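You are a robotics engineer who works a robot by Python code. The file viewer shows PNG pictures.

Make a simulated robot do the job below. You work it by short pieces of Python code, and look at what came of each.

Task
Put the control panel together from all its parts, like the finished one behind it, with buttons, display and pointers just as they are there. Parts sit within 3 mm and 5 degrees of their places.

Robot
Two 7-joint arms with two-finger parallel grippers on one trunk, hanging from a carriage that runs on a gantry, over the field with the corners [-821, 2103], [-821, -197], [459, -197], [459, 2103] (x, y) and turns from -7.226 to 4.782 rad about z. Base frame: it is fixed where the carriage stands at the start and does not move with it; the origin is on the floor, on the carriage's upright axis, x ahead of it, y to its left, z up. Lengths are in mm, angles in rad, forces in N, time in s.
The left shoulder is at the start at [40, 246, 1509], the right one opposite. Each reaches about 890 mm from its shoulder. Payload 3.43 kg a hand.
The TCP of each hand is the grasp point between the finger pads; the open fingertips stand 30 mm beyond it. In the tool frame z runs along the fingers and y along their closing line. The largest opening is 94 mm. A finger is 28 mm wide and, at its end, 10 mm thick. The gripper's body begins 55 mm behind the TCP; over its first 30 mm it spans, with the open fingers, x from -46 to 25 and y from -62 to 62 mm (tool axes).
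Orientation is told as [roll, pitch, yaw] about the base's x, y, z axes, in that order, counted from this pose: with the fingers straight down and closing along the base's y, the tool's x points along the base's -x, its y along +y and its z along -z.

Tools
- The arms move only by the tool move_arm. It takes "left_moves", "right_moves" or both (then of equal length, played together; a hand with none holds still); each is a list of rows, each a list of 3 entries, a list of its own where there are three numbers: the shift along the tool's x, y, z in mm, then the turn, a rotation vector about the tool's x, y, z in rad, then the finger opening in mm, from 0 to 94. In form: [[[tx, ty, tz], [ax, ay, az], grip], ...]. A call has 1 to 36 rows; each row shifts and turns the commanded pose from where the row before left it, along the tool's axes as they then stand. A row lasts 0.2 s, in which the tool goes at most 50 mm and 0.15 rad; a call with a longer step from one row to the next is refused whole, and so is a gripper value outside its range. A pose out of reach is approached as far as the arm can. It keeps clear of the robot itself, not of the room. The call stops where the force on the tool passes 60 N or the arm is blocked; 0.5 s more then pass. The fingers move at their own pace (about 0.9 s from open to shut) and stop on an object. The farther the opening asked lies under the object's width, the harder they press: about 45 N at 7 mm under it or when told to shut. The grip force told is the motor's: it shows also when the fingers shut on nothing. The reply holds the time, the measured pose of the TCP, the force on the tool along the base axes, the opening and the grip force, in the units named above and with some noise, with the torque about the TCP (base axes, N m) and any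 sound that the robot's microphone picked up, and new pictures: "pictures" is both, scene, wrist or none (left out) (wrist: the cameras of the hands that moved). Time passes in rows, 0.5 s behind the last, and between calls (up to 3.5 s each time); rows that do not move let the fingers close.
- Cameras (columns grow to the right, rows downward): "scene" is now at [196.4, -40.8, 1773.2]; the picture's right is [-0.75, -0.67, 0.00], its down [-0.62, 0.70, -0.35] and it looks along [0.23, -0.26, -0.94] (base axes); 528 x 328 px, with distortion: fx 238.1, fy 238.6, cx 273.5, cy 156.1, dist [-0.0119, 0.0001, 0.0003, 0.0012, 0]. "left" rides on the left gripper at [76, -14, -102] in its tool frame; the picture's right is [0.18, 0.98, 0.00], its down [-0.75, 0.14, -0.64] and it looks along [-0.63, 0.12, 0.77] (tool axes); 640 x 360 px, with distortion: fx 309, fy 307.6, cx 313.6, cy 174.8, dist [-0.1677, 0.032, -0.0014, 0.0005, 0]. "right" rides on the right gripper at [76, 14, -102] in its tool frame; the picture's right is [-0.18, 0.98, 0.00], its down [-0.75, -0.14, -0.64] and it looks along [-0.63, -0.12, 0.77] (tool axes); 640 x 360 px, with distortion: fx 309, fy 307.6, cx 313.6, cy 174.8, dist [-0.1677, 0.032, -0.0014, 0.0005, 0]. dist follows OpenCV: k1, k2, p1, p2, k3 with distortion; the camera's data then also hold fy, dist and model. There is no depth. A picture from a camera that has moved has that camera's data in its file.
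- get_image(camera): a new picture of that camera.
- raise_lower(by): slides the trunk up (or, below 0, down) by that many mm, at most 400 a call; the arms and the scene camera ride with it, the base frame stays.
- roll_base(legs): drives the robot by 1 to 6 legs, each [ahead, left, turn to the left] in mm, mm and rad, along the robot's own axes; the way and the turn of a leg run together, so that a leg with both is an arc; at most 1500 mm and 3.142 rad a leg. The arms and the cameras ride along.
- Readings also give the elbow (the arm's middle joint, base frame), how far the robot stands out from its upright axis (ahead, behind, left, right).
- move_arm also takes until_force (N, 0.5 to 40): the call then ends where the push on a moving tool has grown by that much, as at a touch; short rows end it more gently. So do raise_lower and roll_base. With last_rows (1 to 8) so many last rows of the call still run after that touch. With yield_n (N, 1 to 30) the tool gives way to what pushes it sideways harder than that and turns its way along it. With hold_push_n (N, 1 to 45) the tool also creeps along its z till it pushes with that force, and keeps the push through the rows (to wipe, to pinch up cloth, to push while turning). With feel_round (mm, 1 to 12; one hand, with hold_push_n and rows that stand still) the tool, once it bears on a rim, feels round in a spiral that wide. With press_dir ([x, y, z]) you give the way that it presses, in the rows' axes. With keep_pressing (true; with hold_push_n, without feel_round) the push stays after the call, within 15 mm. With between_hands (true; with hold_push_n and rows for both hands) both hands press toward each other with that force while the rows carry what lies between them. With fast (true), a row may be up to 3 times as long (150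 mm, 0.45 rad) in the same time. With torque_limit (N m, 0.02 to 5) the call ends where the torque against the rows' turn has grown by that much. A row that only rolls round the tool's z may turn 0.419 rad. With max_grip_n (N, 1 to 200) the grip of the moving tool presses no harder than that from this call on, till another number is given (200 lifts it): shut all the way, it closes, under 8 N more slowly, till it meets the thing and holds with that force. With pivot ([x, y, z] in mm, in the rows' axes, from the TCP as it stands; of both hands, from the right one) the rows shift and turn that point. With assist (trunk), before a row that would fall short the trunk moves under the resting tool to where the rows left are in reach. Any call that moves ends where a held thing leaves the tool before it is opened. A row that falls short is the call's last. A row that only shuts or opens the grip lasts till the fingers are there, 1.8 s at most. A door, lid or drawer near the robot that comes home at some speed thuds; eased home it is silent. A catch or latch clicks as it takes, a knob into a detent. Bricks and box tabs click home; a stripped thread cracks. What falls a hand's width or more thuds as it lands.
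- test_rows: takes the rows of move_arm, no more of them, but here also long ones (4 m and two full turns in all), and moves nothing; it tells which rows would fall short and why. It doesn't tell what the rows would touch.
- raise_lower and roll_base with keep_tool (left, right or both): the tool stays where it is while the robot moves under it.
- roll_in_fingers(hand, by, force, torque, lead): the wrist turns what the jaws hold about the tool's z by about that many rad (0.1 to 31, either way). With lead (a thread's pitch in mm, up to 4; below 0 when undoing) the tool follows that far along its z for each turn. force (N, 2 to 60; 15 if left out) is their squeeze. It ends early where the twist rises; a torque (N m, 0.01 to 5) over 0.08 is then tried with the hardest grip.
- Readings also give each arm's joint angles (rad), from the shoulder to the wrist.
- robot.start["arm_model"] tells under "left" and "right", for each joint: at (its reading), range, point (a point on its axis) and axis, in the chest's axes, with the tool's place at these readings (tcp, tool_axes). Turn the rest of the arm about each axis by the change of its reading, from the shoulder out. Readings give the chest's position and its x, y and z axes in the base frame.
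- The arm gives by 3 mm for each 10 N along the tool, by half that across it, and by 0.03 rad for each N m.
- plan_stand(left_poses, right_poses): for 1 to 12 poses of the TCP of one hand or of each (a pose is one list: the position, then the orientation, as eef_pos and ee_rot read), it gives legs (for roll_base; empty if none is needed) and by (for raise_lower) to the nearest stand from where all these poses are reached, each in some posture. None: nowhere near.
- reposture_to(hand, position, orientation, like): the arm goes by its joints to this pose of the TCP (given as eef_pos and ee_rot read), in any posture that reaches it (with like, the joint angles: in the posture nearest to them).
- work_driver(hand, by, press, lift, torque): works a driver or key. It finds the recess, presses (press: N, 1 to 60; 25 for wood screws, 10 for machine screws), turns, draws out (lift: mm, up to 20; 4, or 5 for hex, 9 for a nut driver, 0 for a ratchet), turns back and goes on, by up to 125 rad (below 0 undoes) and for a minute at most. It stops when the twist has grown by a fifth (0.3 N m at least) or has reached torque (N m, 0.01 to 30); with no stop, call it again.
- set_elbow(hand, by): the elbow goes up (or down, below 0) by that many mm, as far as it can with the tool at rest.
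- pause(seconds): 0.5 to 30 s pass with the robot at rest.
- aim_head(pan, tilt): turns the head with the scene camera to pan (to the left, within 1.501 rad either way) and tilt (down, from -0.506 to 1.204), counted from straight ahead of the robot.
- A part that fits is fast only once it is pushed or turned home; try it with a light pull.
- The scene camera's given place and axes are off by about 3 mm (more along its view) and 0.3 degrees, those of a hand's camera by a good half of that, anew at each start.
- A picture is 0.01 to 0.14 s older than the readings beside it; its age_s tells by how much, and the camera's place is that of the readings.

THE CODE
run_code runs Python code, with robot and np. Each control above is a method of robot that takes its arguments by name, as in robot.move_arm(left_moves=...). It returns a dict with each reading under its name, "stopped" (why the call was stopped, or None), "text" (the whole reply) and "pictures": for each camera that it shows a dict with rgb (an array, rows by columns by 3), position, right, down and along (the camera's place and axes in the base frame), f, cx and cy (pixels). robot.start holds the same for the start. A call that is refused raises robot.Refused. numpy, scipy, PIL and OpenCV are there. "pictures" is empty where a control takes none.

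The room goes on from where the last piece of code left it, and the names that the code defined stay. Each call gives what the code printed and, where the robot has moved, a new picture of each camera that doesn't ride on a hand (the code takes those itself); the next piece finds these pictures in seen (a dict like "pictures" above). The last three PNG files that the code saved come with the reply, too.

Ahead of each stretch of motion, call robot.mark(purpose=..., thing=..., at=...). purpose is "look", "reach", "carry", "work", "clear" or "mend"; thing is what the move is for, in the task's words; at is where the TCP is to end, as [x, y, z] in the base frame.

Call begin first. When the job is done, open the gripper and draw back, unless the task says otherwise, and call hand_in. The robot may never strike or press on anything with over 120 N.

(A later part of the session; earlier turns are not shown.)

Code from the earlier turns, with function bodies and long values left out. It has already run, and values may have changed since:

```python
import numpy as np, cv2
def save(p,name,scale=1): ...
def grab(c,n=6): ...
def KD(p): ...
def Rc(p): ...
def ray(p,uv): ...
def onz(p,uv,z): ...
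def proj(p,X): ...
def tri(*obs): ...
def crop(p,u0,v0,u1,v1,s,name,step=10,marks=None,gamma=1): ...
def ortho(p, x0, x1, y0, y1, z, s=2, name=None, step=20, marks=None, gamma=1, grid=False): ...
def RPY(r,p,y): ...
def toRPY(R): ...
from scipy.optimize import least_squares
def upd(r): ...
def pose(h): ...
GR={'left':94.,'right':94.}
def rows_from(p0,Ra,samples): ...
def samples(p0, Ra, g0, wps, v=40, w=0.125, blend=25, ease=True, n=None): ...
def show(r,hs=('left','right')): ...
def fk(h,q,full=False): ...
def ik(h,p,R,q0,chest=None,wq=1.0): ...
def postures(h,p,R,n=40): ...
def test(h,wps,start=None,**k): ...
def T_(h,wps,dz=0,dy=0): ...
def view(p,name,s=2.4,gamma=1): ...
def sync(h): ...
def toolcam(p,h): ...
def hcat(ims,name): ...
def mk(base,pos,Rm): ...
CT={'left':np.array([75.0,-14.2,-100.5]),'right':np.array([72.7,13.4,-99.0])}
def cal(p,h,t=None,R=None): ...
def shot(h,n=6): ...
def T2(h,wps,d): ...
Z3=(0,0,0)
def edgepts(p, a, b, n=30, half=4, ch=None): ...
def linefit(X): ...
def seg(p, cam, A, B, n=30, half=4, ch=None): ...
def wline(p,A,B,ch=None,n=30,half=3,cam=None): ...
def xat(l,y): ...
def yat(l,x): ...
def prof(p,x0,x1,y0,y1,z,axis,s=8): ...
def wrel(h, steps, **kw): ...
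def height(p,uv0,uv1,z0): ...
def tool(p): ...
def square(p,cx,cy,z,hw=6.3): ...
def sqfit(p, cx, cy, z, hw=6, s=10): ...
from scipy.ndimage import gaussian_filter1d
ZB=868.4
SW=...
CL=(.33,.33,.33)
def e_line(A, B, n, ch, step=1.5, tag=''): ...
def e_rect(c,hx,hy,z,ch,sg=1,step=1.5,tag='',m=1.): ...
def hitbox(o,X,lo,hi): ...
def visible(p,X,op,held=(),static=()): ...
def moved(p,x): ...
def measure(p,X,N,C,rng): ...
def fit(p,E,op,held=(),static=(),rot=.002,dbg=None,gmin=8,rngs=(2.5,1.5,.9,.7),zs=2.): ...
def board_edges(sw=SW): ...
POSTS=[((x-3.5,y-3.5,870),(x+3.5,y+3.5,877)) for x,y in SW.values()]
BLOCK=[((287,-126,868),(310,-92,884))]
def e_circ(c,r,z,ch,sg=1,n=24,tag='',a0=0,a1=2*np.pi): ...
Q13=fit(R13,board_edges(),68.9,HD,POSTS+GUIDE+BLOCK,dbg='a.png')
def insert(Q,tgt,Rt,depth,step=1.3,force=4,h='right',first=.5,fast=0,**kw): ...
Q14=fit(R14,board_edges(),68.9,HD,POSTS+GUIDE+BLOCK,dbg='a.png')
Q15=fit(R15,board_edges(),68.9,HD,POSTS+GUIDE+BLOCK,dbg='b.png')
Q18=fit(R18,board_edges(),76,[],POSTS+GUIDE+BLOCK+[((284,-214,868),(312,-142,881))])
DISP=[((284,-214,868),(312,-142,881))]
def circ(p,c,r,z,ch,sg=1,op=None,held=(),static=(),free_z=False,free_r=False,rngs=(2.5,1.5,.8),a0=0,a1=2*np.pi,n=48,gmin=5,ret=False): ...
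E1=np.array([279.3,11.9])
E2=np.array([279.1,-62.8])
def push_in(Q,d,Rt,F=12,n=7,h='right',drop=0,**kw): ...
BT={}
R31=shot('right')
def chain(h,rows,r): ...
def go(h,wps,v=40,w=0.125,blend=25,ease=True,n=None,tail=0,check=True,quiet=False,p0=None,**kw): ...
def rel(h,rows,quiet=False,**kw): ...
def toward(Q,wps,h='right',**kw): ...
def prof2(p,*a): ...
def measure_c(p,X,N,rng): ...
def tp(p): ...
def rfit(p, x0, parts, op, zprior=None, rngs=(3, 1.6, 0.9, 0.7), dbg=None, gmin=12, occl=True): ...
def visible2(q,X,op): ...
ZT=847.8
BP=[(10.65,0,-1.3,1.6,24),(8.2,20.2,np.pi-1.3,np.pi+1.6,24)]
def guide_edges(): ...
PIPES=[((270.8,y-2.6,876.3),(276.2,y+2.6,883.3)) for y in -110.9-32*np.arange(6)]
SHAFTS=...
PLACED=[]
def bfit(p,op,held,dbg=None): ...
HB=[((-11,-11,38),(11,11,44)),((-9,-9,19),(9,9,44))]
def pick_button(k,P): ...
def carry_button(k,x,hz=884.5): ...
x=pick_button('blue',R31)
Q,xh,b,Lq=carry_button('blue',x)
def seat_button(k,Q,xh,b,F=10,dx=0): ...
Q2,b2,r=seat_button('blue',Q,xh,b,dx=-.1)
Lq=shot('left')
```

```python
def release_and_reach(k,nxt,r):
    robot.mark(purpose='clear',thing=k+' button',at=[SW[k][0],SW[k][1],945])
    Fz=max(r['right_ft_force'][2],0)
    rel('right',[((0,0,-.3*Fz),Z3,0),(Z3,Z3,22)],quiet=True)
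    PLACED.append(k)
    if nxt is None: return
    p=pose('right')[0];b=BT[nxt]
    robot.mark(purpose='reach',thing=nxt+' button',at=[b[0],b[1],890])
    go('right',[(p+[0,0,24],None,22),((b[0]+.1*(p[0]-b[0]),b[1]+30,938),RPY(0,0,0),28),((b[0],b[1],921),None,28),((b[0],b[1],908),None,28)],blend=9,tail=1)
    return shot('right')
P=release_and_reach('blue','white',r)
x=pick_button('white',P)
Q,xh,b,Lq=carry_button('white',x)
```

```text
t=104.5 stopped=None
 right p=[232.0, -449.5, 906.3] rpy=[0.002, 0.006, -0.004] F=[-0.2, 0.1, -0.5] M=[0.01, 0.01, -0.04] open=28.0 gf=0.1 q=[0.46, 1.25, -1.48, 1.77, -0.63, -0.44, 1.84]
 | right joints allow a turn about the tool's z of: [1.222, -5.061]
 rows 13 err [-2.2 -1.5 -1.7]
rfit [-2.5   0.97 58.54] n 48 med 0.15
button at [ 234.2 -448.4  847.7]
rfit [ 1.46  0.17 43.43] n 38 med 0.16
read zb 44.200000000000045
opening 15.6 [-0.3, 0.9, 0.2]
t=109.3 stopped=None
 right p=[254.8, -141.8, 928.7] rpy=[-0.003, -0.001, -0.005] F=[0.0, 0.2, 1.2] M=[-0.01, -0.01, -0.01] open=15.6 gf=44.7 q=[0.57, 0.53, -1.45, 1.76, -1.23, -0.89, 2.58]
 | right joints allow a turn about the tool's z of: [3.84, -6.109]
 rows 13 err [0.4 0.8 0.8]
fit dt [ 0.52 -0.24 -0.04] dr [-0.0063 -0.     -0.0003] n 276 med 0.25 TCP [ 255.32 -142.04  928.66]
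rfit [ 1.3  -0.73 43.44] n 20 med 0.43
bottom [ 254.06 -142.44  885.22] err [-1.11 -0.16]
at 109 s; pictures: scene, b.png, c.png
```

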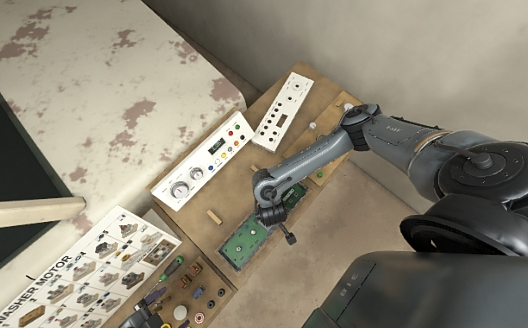

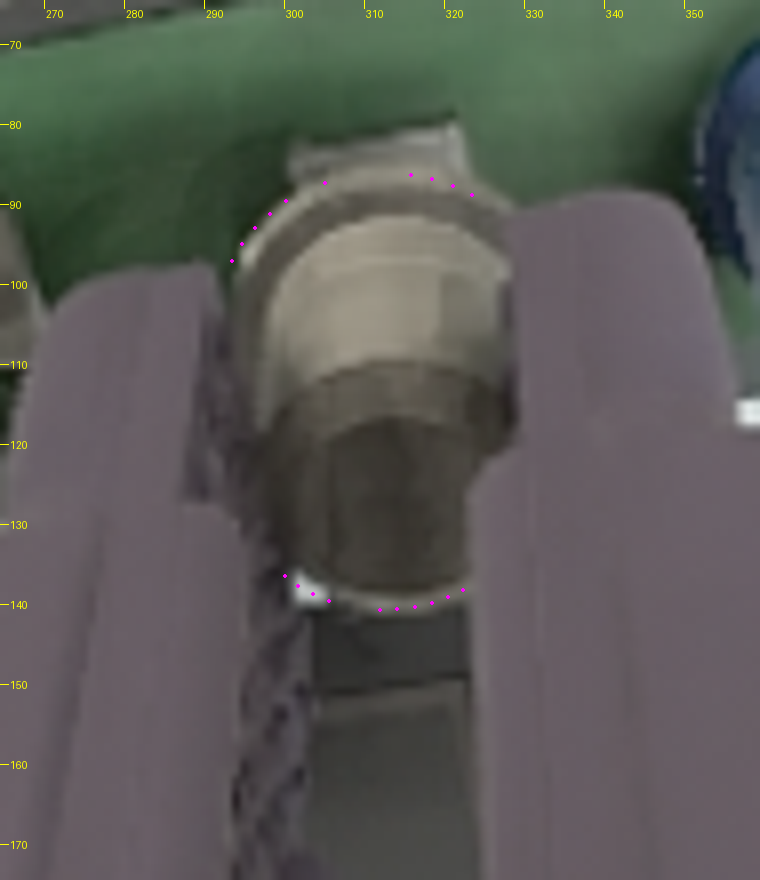

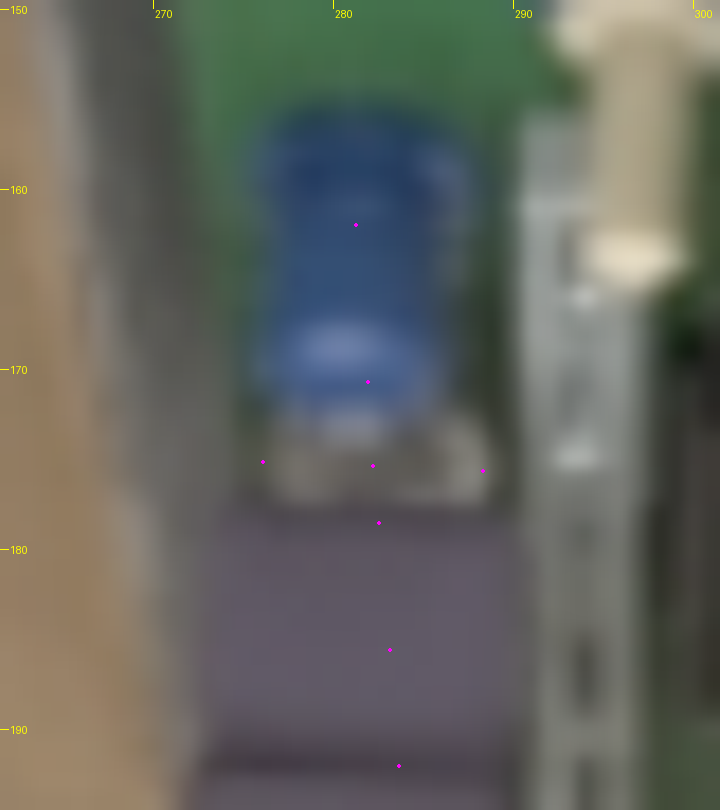

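```python
Q2,b2,r=seat_button('white',Q,xh,b,dx=-.3)
assert b2[2]<873.5
P=release_and_reach('white','yellow',r)
x=pick_button('yellow',P)
Q,xh,b,Lq=carry_button('yellow',x)
```

```text
corr [-1.31 -0.16] [0. 0. 0.]
t=111.1 stopped=None
 right p=[254.1, -142.6, 915.1] rpy=[-0.003, 0.001, -0.003] F=[-0.8, -3.3, 10.0] M=[0.0, 0.04, -0.03] open=15.6 gf=45.3 q=[0.56, 0.53, -1.46, 1.72, -1.16, -0.89, 2.52]
 | right joints allow a turn about the tool's z of: [3.665, -6.109]
fit dt [ 0.34 -0.41 -0.04] dr [-0.0044 -0.0005 -0.0004] n 250 med 0.24 TCP [ 254.44 -143.01  915.06]
rfit [ 1.86  0.21 43.46] n 27 med 0.19
bottom [ 252.56 -143.32  871.6 ] err [0.39 0.72]
t=116.3 stopped=None
 right p=[249.0, -751.8, 911.4] rpy=[-0.005, 0.002, 0.005] F=[0.5, 0.4, 0.2] M=[0.03, -0.03, -0.01] open=28.1 gf=0.1 q=[0.52, 1.2, -1.46, 0.79, -0.65, 0.31, 1.29]
 | right joints allow a turn about the tool's z of: [6.109, -4.887]
 rows 20 err [ 0.1 -0.6  3.4]
rfit [-1.45 -1.17 63.6 ] n 45 med 0.07
button at [ 250.3 -753.3  847.8]
rfit [ 1.75  0.48 41.13] n 42 med 0.38
read zb 40.0
opening 15.6 [0.4, -0.1, 0.3]
t=122.8 stopped=None
 right p=[257.2, -176.1, 925.3] rpy=[-0.002, 0.002, -0.002] F=[-0.3, 0.0, -0.4] M=[0.02, -0.01, -0.01] open=15.6 gf=45.2 q=[0.55, 0.63, -1.43, 1.8, -1.16, -0.87, 2.48]
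 | right joints allow a turn about the tool's z of: [3.84, -5.934]
 rows 20 err [ 2.5 -1.5 -0.3]
fit dt [-0.99 -0.18 -0.36] dr [-0.0025 -0.0005 -0.0007] n 235 med 0.29 TCP [ 256.21 -176.28  924.94]
rfit [ 2.15 -0.23 41.14] n 18 med 0.05
bottom [ 253.99 -176.46  883.81] err [-1.04  1.86]
at 123 s; pictures: scene, b.png, c.png
```

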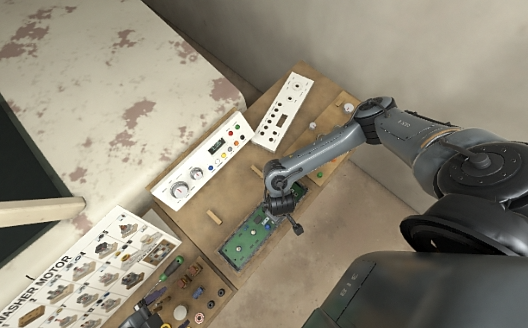

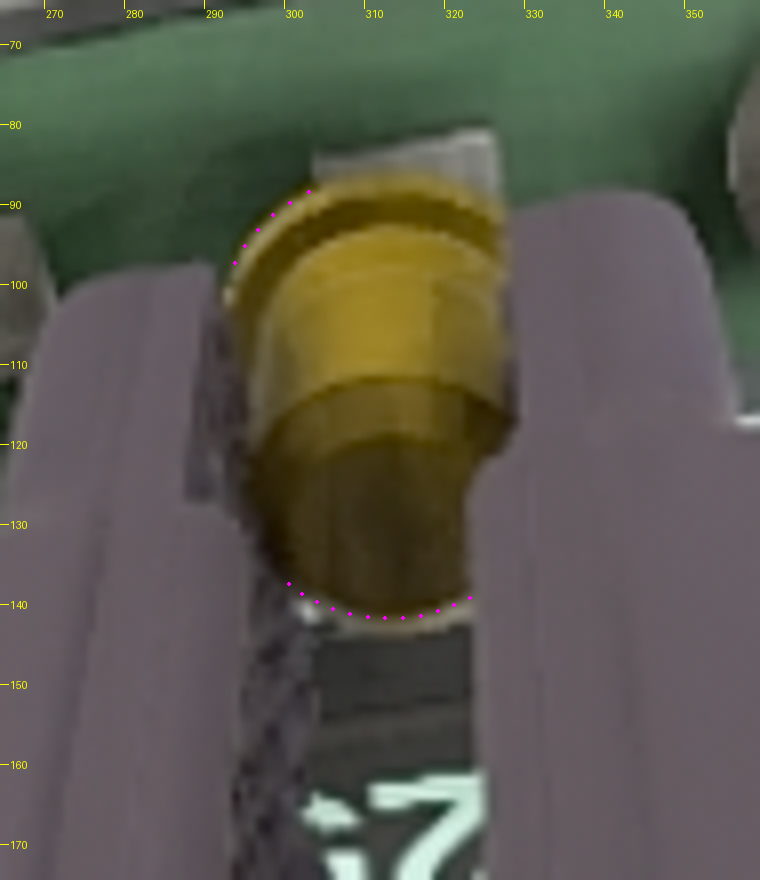

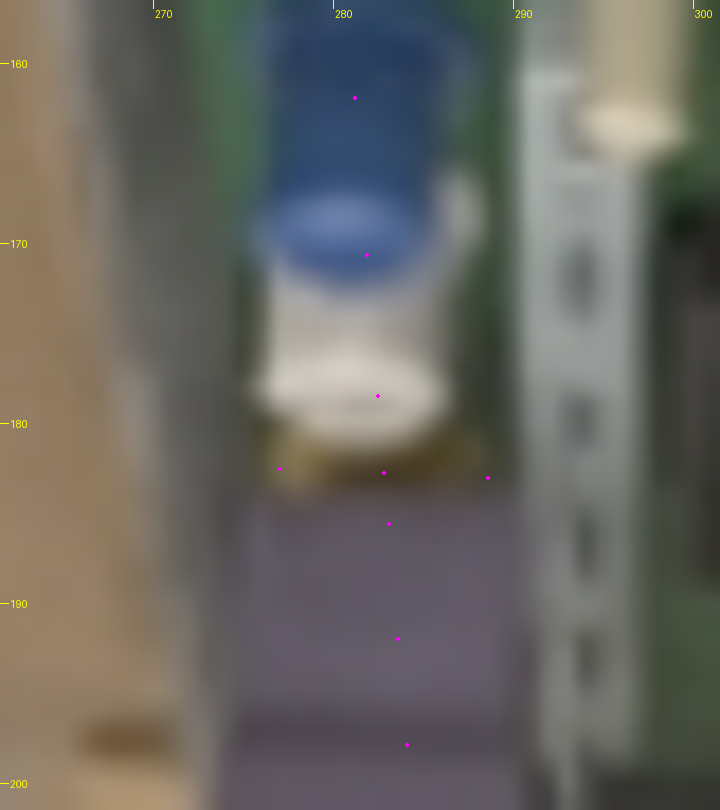

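```python
Q2,b2,r=seat_button('yellow',Q,xh,b,dx=.3)
assert b2[2]<873.5
P=release_and_reach('yellow','grey',r)
x=pick_button('grey',P)
Q,xh,b,Lq=carry_button('grey',x)
```

```text
corr [-0.64  1.86] [0. 0. 0.]
t=124.6 stopped=None
 right p=[254.7, -173.0, 911.1] rpy=[-0.002, 0.004, -0.002] F=[-1.4, -1.3, 9.5] M=[-0.03, 0.04, -0.05] open=15.6 gf=45.2 q=[0.54, 0.62, -1.44, 1.75, -1.1, -0.87, 2.42]
 | right joints allow a turn about the tool's z of: [3.665, -5.934]
fit dt [ 1.28 -1.45  0.47] dr [-0.0011  0.0002  0.0003] n 212 med 0.31 TCP [ 255.98 -174.45  911.57]
rfit [ 2.190e+00 -3.000e-02  4.113e+01] n 26 med 0.1
bottom [ 253.62 -174.58  870.44] err [-0.67 -0.02]
t=128.9 stopped=None
 right p=[226.9, -649.1, 906.6] rpy=[0.0, 0.002, -0.002] F=[0.3, 0.2, 0.3] M=[0.0, 0.02, -0.01] open=28.4 gf=0.2 q=[0.35, 1.35, -1.37, 1.32, -0.55, 0.01, 1.52]
 | right joints allow a turn about the tool's z of: [1.571, -4.712]
 rows 16 err [ 0.8 -1.3 -1.4]
rfit [ 0.6  -0.39 58.79] n 40 med 0.16
button at [ 226.2 -649.5  847.8]
rfit [4.000e-02 7.400e-01 4.263e+01] n 43 med 0.19
read zb 42.80000000000007
opening 14.9 [-0.6, 0.4, 0.0]
t=134.2 stopped=None
 right p=[252.2, -206.8, 926.6] rpy=[0.0, 0.002, -0.002] F=[0.6, -0.2, -0.3] M=[-0.02, -0.03, -0.01] open=14.9 gf=44.7 q=[0.53, 0.72, -1.42, 1.84, -1.11, -0.85, 2.42]
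 | right joints allow a turn about the tool's z of: [4.014, -5.934]
 rows 17 err [-0.8 -0.2 -0.5]
fit dt [0.64 0.14 0.5 ] dr [-0.0016  0.0003  0.0007] n 165 med 0.42 TCP [ 252.84 -206.66  927.1 ]
rfit [-0.92  0.23 42.63] n 23 med 0.14
bottom [ 253.65 -206.73  884.47] err [-0.7   0.13]
at 134 s; pictures: scene, b.png, c.png
```

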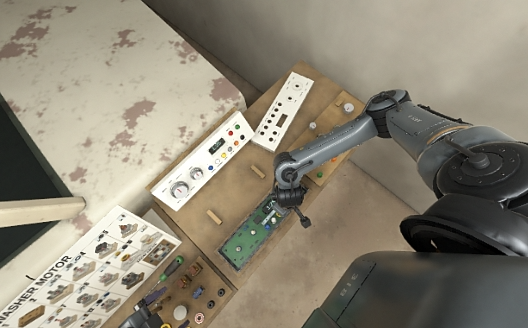

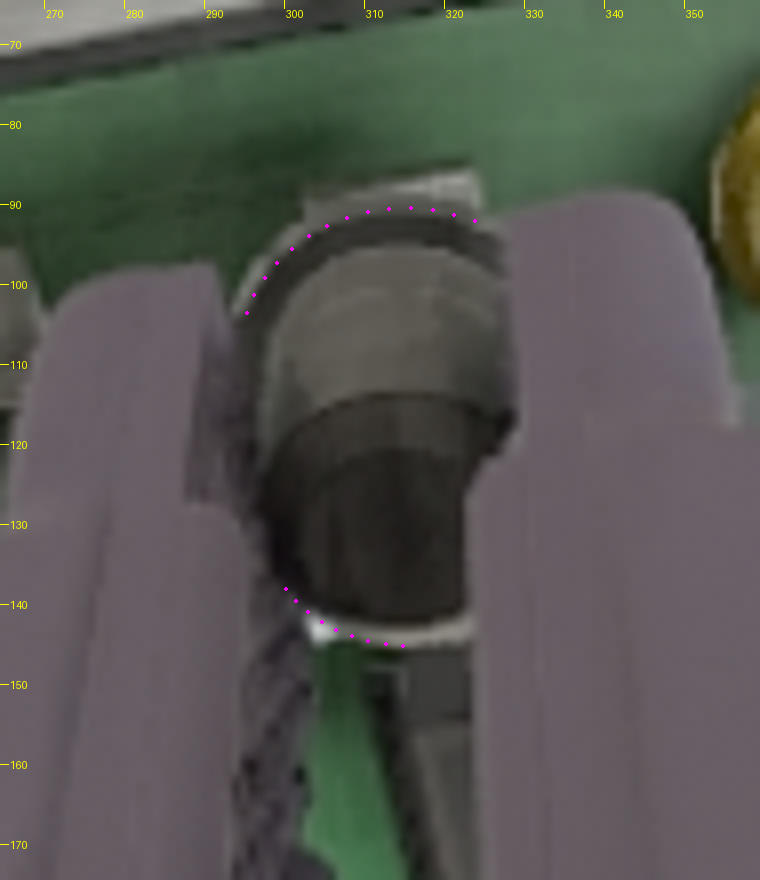

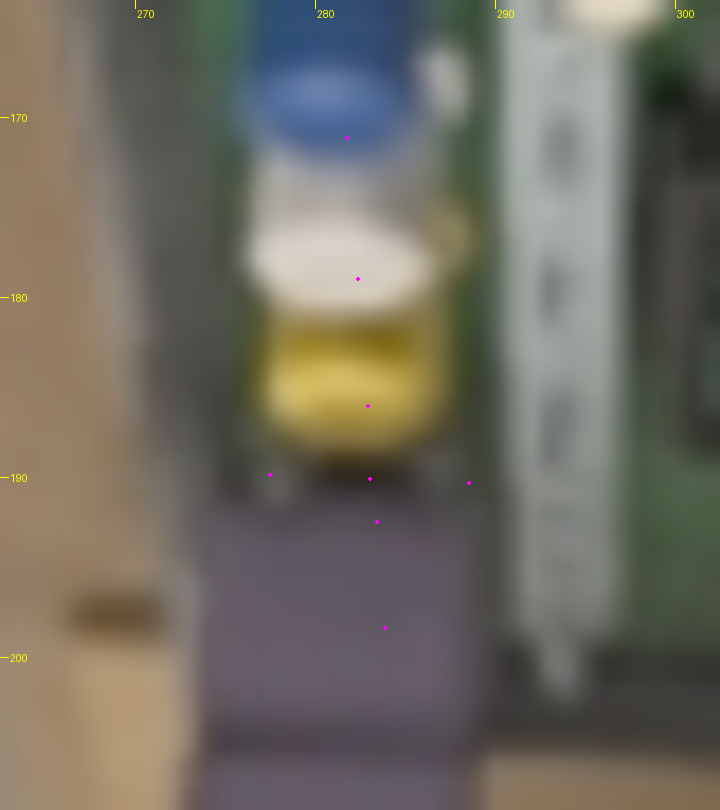

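```python
Q2,b2,r=seat_button('grey',Q,xh,b,dx=.8)
assert b2[2]<873.5
P=release_and_reach('grey','orange',r)
x=pick_button('orange',P)
Q,xh,b,Lq=carry_button('orange',x)
```

```text
corr [0.2  0.13] [0. 0. 0.]
t=136.0 stopped=None
 right p=[251.4, -204.9, 913.8] rpy=[0.002, 0.004, -0.001] F=[-1.0, -1.2, 9.9] M=[-0.04, 0.01, -0.04] open=14.9 gf=45.0 q=[0.52, 0.72, -1.43, 1.8, -1.05, -0.84, 2.36]
 | right joints allow a turn about the tool's z of: [3.84, -5.934]
fit dt [ 2.17 -1.87 -0.33] dr [-0.0033  0.0004  0.0005] n 145 med 0.38 TCP [ 253.57 -206.77  913.47]
rfit [ 0.18 -0.18 42.63] n 20 med 0.07
bottom [ 253.2  -206.82  870.84] err [-0.25  0.22]
t=139.7 stopped=None
 right p=[231.3, -488.8, 907.7] rpy=[0.002, 0.004, -0.001] F=[-0.5, 0.0, -0.7] M=[0.01, 0.0, 0.06] open=28.7 gf=0.0 q=[0.39, 1.3, -1.4, 1.71, -0.6, -0.36, 1.76]
 | right joints allow a turn about the tool's z of: [1.222, -4.887]
 rows 12 err [-0.6 -1.9 -0.3]
rfit [-1.72  1.8  59.89] n 47 med 0.11
button at [ 232.8 -486.9  847.8]
rfit [ 1.22 -0.52 41.82] n 42 med 0.21
read zb 41.40000000000009
opening 15.0 [-0.2, -0.7, 0.2]
t=144.2 stopped=None
 right p=[254.3, -238.4, 926.0] rpy=[0.0, 0.002, -0.002] F=[-0.4, 0.7, 0.5] M=[0.01, 0.01, -0.01] open=15.0 gf=45.0 q=[0.52, 0.81, -1.4, 1.86, -1.05, -0.81, 2.33]
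 | right joints allow a turn about the tool's z of: [4.014, -5.76]
 rows 12 err [ 0.1  0.2 -0.3]
fit dt [2.54 0.23 0.21] dr [-0.0006 -0.0001  0.0028] n 149 med 0.4 TCP [ 256.84 -238.17  926.21]
rfit [ 2.1  -0.34 41.82] n 19 med 0.06
bottom [ 254.65 -238.19  884.4 ] err [-1.7  -0.41]
at 144 s; pictures: scene, b.png, c.png
```

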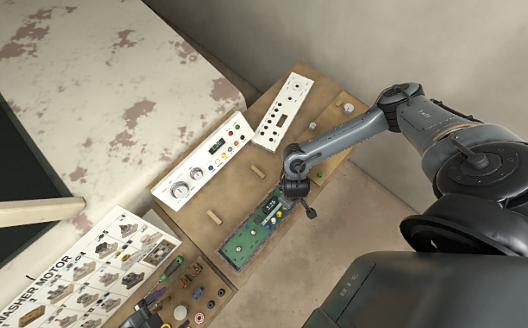

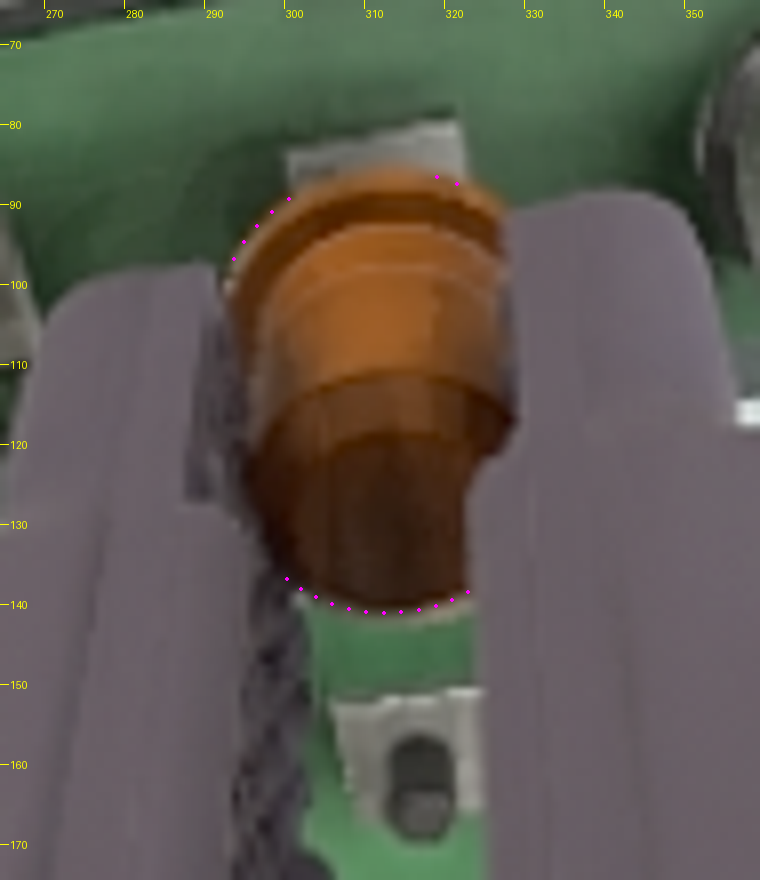

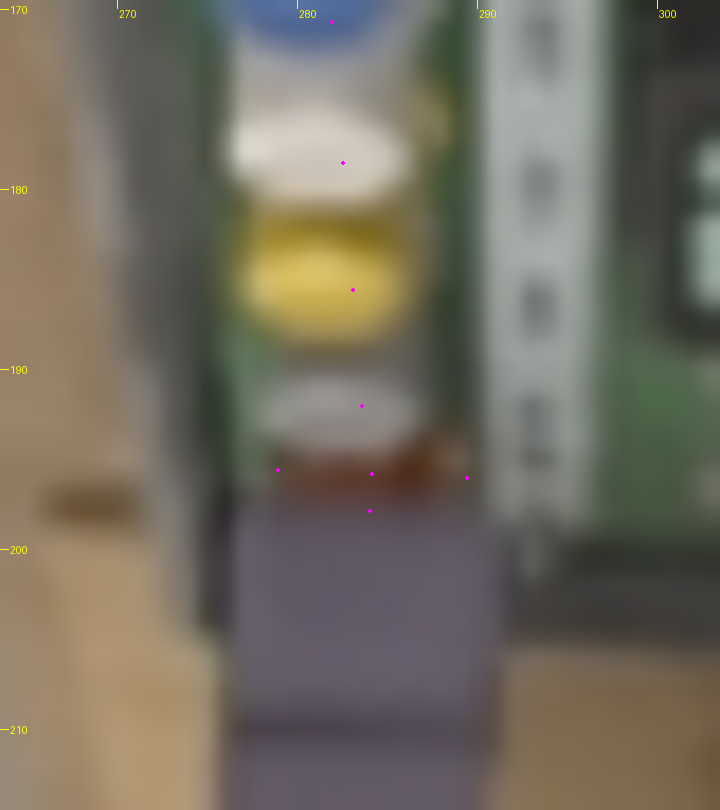

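```python
Q2,b2,r=seat_button('orange',Q,xh,b,dx=-.3)
assert b2[2]<873.5
P=release_and_reach('orange','black',r)
x=pick_button('black',P)
Q,xh,b,Lq=carry_button('black',x)
```

```text
corr [-1.9  -0.41] [0. 0. 0.]
t=146.1 stopped=None
 right p=[254.0, -238.9, 912.3] rpy=[0.0, 0.002, -0.002] F=[-0.3, -1.4, 10.4] M=[-0.01, 0.03, -0.02] open=15.2 gf=45.0 q=[0.5, 0.8, -1.41, 1.82, -0.99, -0.81, 2.27]
 | right joints allow a turn about the tool's z of: [3.84, -5.76]
fit dt [ 2.12  2.24 -2.14] dr [-0.0006 -0.0145  0.0029] n 112 med 0.17 TCP [ 256.12 -236.66  910.16]
rfit [ 2.08 -0.3  41.82] n 20 med 0.11
bottom [ 254.57 -236.69  868.32] err [-1.62 -1.91]
t=150.3 stopped=None
 right p=[249.0, -688.8, 907.1] rpy=[-0.002, -0.003, 0.0] F=[0.4, -0.3, -0.5] M=[-0.02, 0.03, 0.01] open=28.1 gf=0.1 q=[0.41, 1.29, -1.35, 1.12, -0.62, 0.11, 1.42]
 | right joints allow a turn about the tool's z of: [1.745, -4.712]
 rows 16 err [-1.1  2.1 -0.9]
rfit [-0.95 -3.45 59.29] n 48 med 0.1
button at [ 250.1 -692.4  847.8]
rfit [ 1.44  0.98 43.13] n 48 med 0.12
read zb 43.700000000000045
opening 15.2 [0.0, -0.7, -0.7]
t=156.5 stopped=None
 right p=[251.8, -271.6, 927.6] rpy=[0.0, -0.003, 0.0] F=[0.3, 0.1, 0.1] M=[0.02, 0.01, -0.01] open=15.2 gf=44.6 q=[0.5, 0.91, -1.4, 1.89, -0.98, -0.78, 2.24]
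 | right joints allow a turn about the tool's z of: [0.873, -5.585]
 rows 16 err [-2.6 -1.  -0. ]
fit dt [ 2.32  1.01 -2.44] dr [-0.0013 -0.0121  0.0021] n 117 med 0.17 TCP [ 254.12 -270.59  925.16]
rfit [ 1.25  0.42 43.14] n 27 med 0.32
bottom [ 253.52 -270.65  882.  ] err [-0.57  0.05]
at 156 s; pictures: scene, b.png, c.png
```

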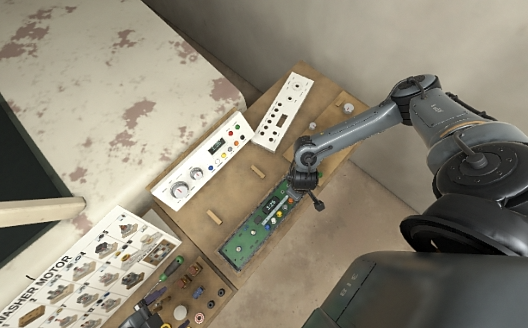

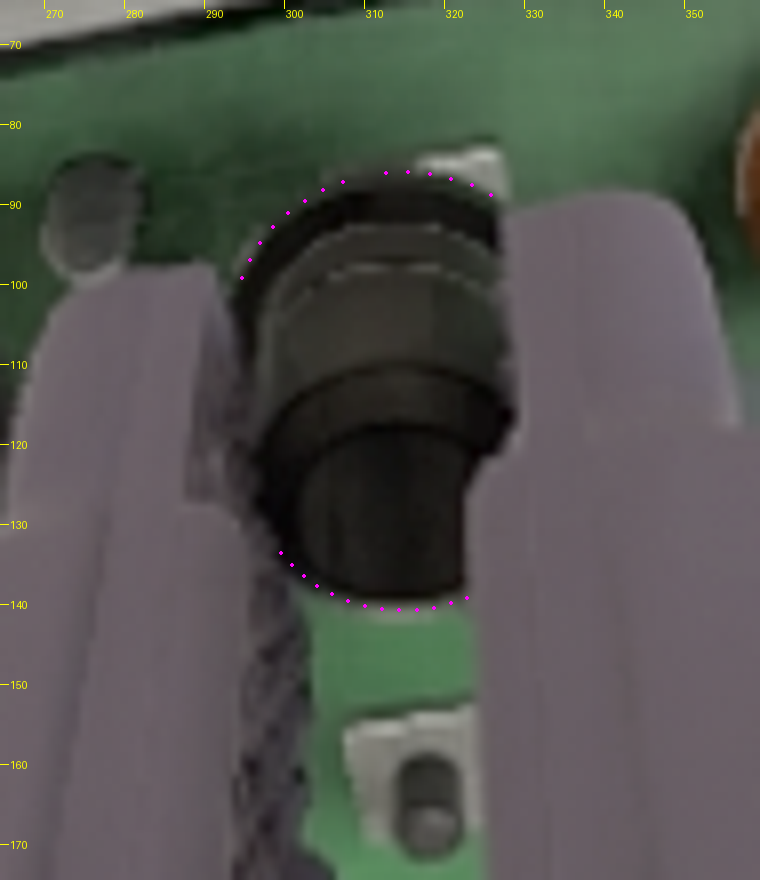

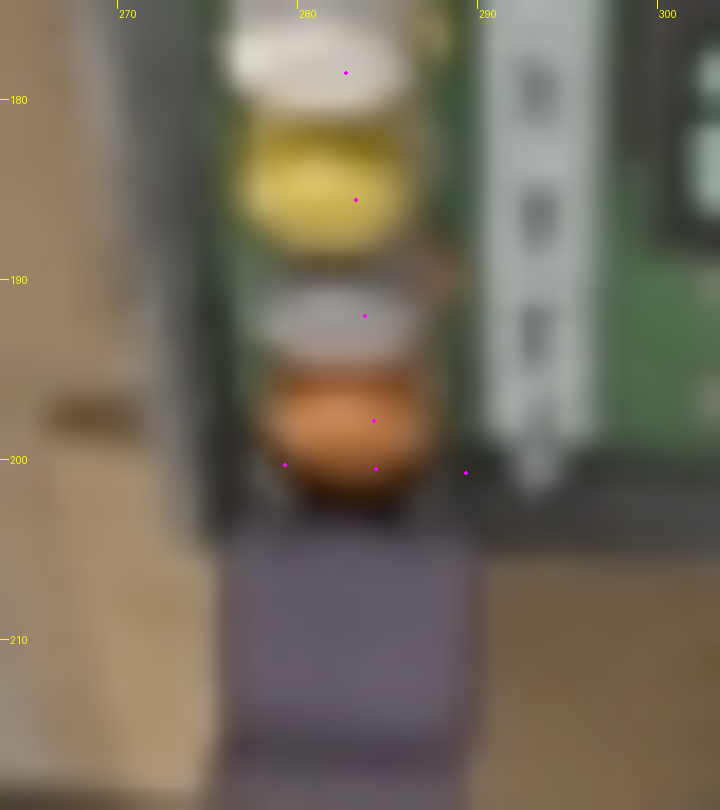

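```python
P=shot('right')
Qx=bfit(P,15,HB,dbg='a.png')
_fit=fit
def bfit(p,op,held,dbg=None,E=None,rot=.0005,zs=.7):
    st=POSTS+[((268.5,-276,868),(278.8,-105.5,876))]+PIPES+BLOCK+DISP+SHAFTS+[((226,-315,850),(230.5,72,881))]
    for k in PLACED:
        x,y=SW[k];st=st+[((x-11,y-11,868),(x+11,y+11,872.5)),((x-8.5,y-8.5,868),(x+8.5,y+8.5,893))]
    return fit(p,E or board_edges([k for k in SW if k not in PLACED])+guide_edges(),op,held,st,dbg=dbg,rot=rot,zs=zs)
Qy=bfit(P,15,HB,dbg='b.png')
```

```text
fit dt [ 2.35  1.01 -2.53] dr [-0.001  -0.0129  0.0024] n 117 med 0.18 TCP [ 254.15 -270.59  925.07]
    {'black-x': (0.57, 2), 'far': (-0.29, 9), 'g+': (0.07, 32), 'g-': (0.13, 18), 'green-x': (-0.32, 5), 'h1': (-0.03, 10), 'near': (-0.05, 41)}
fit dt [ 2.66  0.54 -1.87] dr [-0.0002 -0.0001  0.0019] n 121 med 0.2 TCP [ 254.46 -271.06  925.73]
    {'black-x': (0.44, 3), 'far': (-0.44, 10), 'g+': (0.1, 33), 'g-': (0.22, 18), 'green-x': (-0.63, 5), 'h1': (0.02, 10), 'near': (-0.06, 42)}
at 156 s; pictures: a.png, b.png
```

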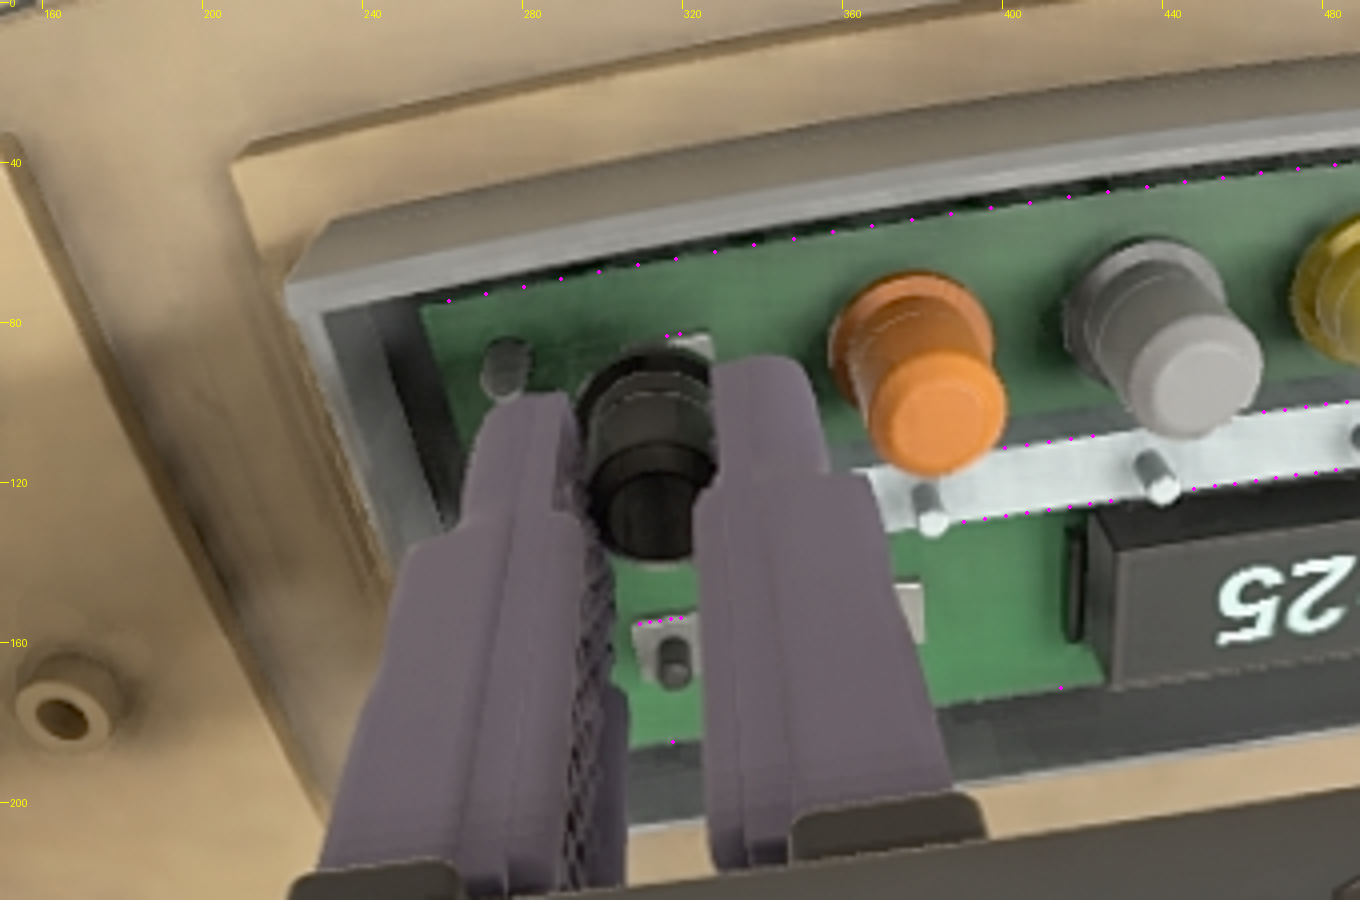

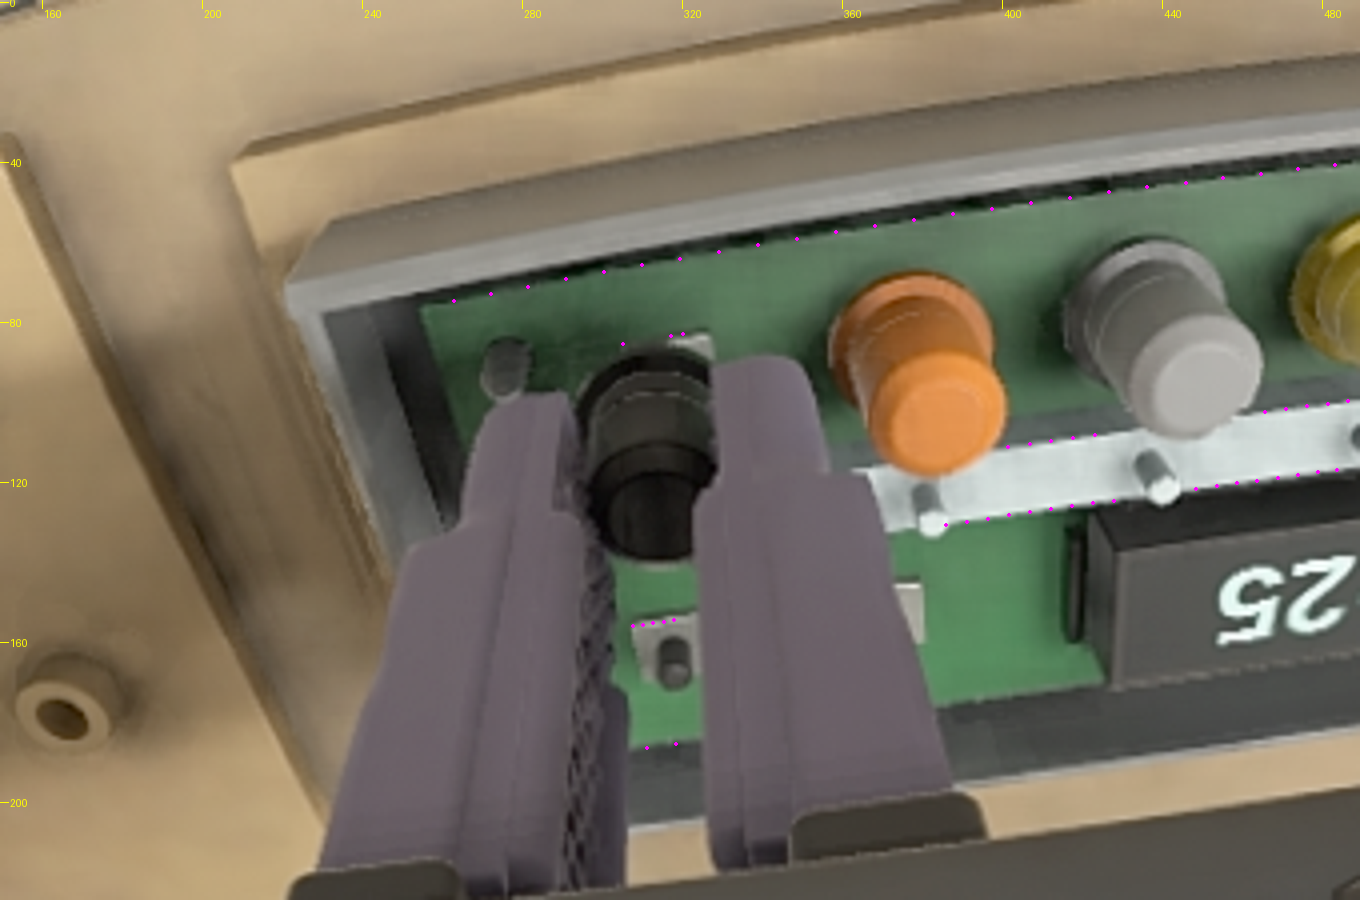

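```python
for Q_ in(Q13,Q14,Q15):
    print('end',prof(Q_,240,262,-305,-296,ZB,'y'),'wall',prof2(Q_,240,270,-320,-304,880.8,'y'),'nearwall',prof2(Q_,222,234,-300,-270,880.8,'x'))
print('disp',prof(Q18,290,308,-216,-209,880.6,'y'),prof(Q18,281,289,-205,-150,880.6,'x'))
for Q_ in(P,Qy):
    print('--');print('end',prof(Q_,240,250,-305,-296,ZB,'y'),'wall',prof2(Q_,235,250,-320,-304,880.8,'y'),'nearwall',prof2(Q_,222,234,-300,-270,880.8,'x'))
    print('disp',prof(Q_,290,308,-216,-209,880.6,'y'),prof(Q_,281,289,-205,-150,880.6,'x'))
    print(onz(Q_,[(326.8,83),(307.3,156),(379.7,145.5)],870).round(1).tolist(),onz(Q_,(318.2,166.7),876.7).round(1))
```

```text
end [(-298.03, -9), (-301.55, -19), (-302.42, 11), (-303.62, -32)] wall [(-309.31, 79)] nearwall [(229.56, 215)]
end [(-299.43, -11), (-301.87, -45), (-302.94, 15)] wall [(-308.85, 89), (-311.03, -78), (-313.86, -37)] nearwall [(229.62, 279)]
end [(-300.67, 19), (-301.61, -63), (-302.62, 19)] wall [(-308.84, 94), (-311.05, -112), (-319.44, 93)] nearwall [(230.11, 312)]
disp [(-210.91, 13), (-212.07, -21), (-213.55, 60), (-214.68, -18), (-215.86, 22)] [(287.0, 20), (285.16, -56), (284.43, 24), (283.78, -13)]
--
end [(-300.22, 5), (-301.25, -25), (-302.26, 4)] wall [(-310.64, 49), (-313.87, -73), (-314.67, 34), (-315.43, -36)] nearwall [(230.9, -81), (228.93, 258), (224.48, -77)]
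disp [(-209.3, 18), (-210.57, -60), (-211.94, 17), (-214.2, 12), (-215.37, -24)] [(285.21, 17), (283.96, -88)]
[[245.9, -263.7, 870.0], [291.9, -283.6, 870.0], [292.1, -238.1, 870.0]] [ 296.4 -277.5  876.7]
--
end [(-299.24, 5), (-300.24, -29), (-301.18, 5)] wall [(-309.39, 60), (-312.65, -71), (-314.21, -31)] nearwall [(232.91, -78), (230.98, 259), (226.58, -77)]
disp [(-209.39, 19), (-210.58, -60), (-211.96, 13), (-214.15, 11), (-215.33, -27)] [(286.32, 17), (285.09, -90)]
[[247.7, -263.2, 870.0], [293.2, -282.7, 870.0], [293.3, -237.8, 870.0]] [ 297.6 -276.7  876.7]
at 156 s; pictures: none, as the robot has not moved
```

```python
Qm=moved(P,np.array([1.15,-.8,-.4,0,0,0]));b=Qm['t']+Qm['R']@[1.35,0,43.1];print(b)
Q2,b2,r=seat_button('black',Qm,np.array([1.35,0,43.1]),b)
print('bottom by reading',r['right_eef_pos'][2]-43.1)
assert r['right_eef_pos'][2]-43.1<873.3
P=release_and_reach('black','red',r)
x=pick_button('red',P)
Q,xh,b,Lq=carry_button('red',x)
P=shot('right');crop(P,150,0,490,225,4,'d.png',step=20,gamma=.7)
```

```text
[ 251.72930588 -272.4         884.09614396]
corr [1.32 1.8 ] [0. 0. 0.]
t=158.2 stopped=None
 right p=[254.7, -270.0, 913.7] rpy=[0.002, -0.001, 0.001] F=[-1.9, -0.3, 9.6] M=[0.0, 0.0, -0.04] open=15.2 gf=44.8 q=[0.49, 0.88, -1.4, 1.84, -0.93, -0.77, 2.2]
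 | right joints allow a turn about the tool's z of: [3.84, -5.585]
fit dt [ 1.22  0.85 -1.44] dr [-0.0002 -0.0001  0.0021] n 106 med 0.19 TCP [ 255.92 -269.15  912.26]
rfit [ 1.61  0.34 43.11] n 27 med 0.12
bottom [ 254.35 -269.08  869.14] err [-1.4  -1.52]
bottom by reading 870.6
t=162.0 stopped=None
 right p=[232.8, -598.1, 908.6] rpy=[0.002, -0.001, 0.001] F=[0.3, 0.4, -0.2] M=[0.0, -0.02, -0.01] open=28.0 gf=0.2 q=[0.4, 1.36, -1.42, 1.48, -0.55, -0.11, 1.6]
 | right joints allow a turn about the tool's z of: [1.396, -4.712]
 rows 13 err [-0.5  2.6  0.6]
rfit [-1.11 -3.08 60.77] n 47 med 0.16
button at [ 234.  -601.1  847.8]
rfit [ 0.23  1.12 41.2 ] n 46 med 0.2
read zb 41.0
opening 15.2 [-0.8, 0.0, -0.2]
t=167.8 stopped=None
 right p=[299.9, -245.2, 925.1] rpy=[0.002, -0.001, 0.001] F=[0.1, -0.5, -0.1] M=[0.0, 0.01, -0.03] open=15.2 gf=45.0 q=[0.58, 0.78, -1.37, 1.76, -1.08, -0.74, 2.28]
 | right joints allow a turn about the tool's z of: [4.189, -5.76]
 rows 15 err [ 0.5 -0.8 -0.6]
fit dt [ 0.2  -0.55  0.14] dr [-0.     -0.0002  0.001 ] n 191 med 0.12 TCP [ 300.1  -245.75  925.24]
rfit [-0.07  0.58 41.21] n 25 med 0.35
bottom [ 300.22 -245.67  884.03] err [-1.02  1.27]
at 168 s; pictures: scene, b.png, c.png, d.png
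```

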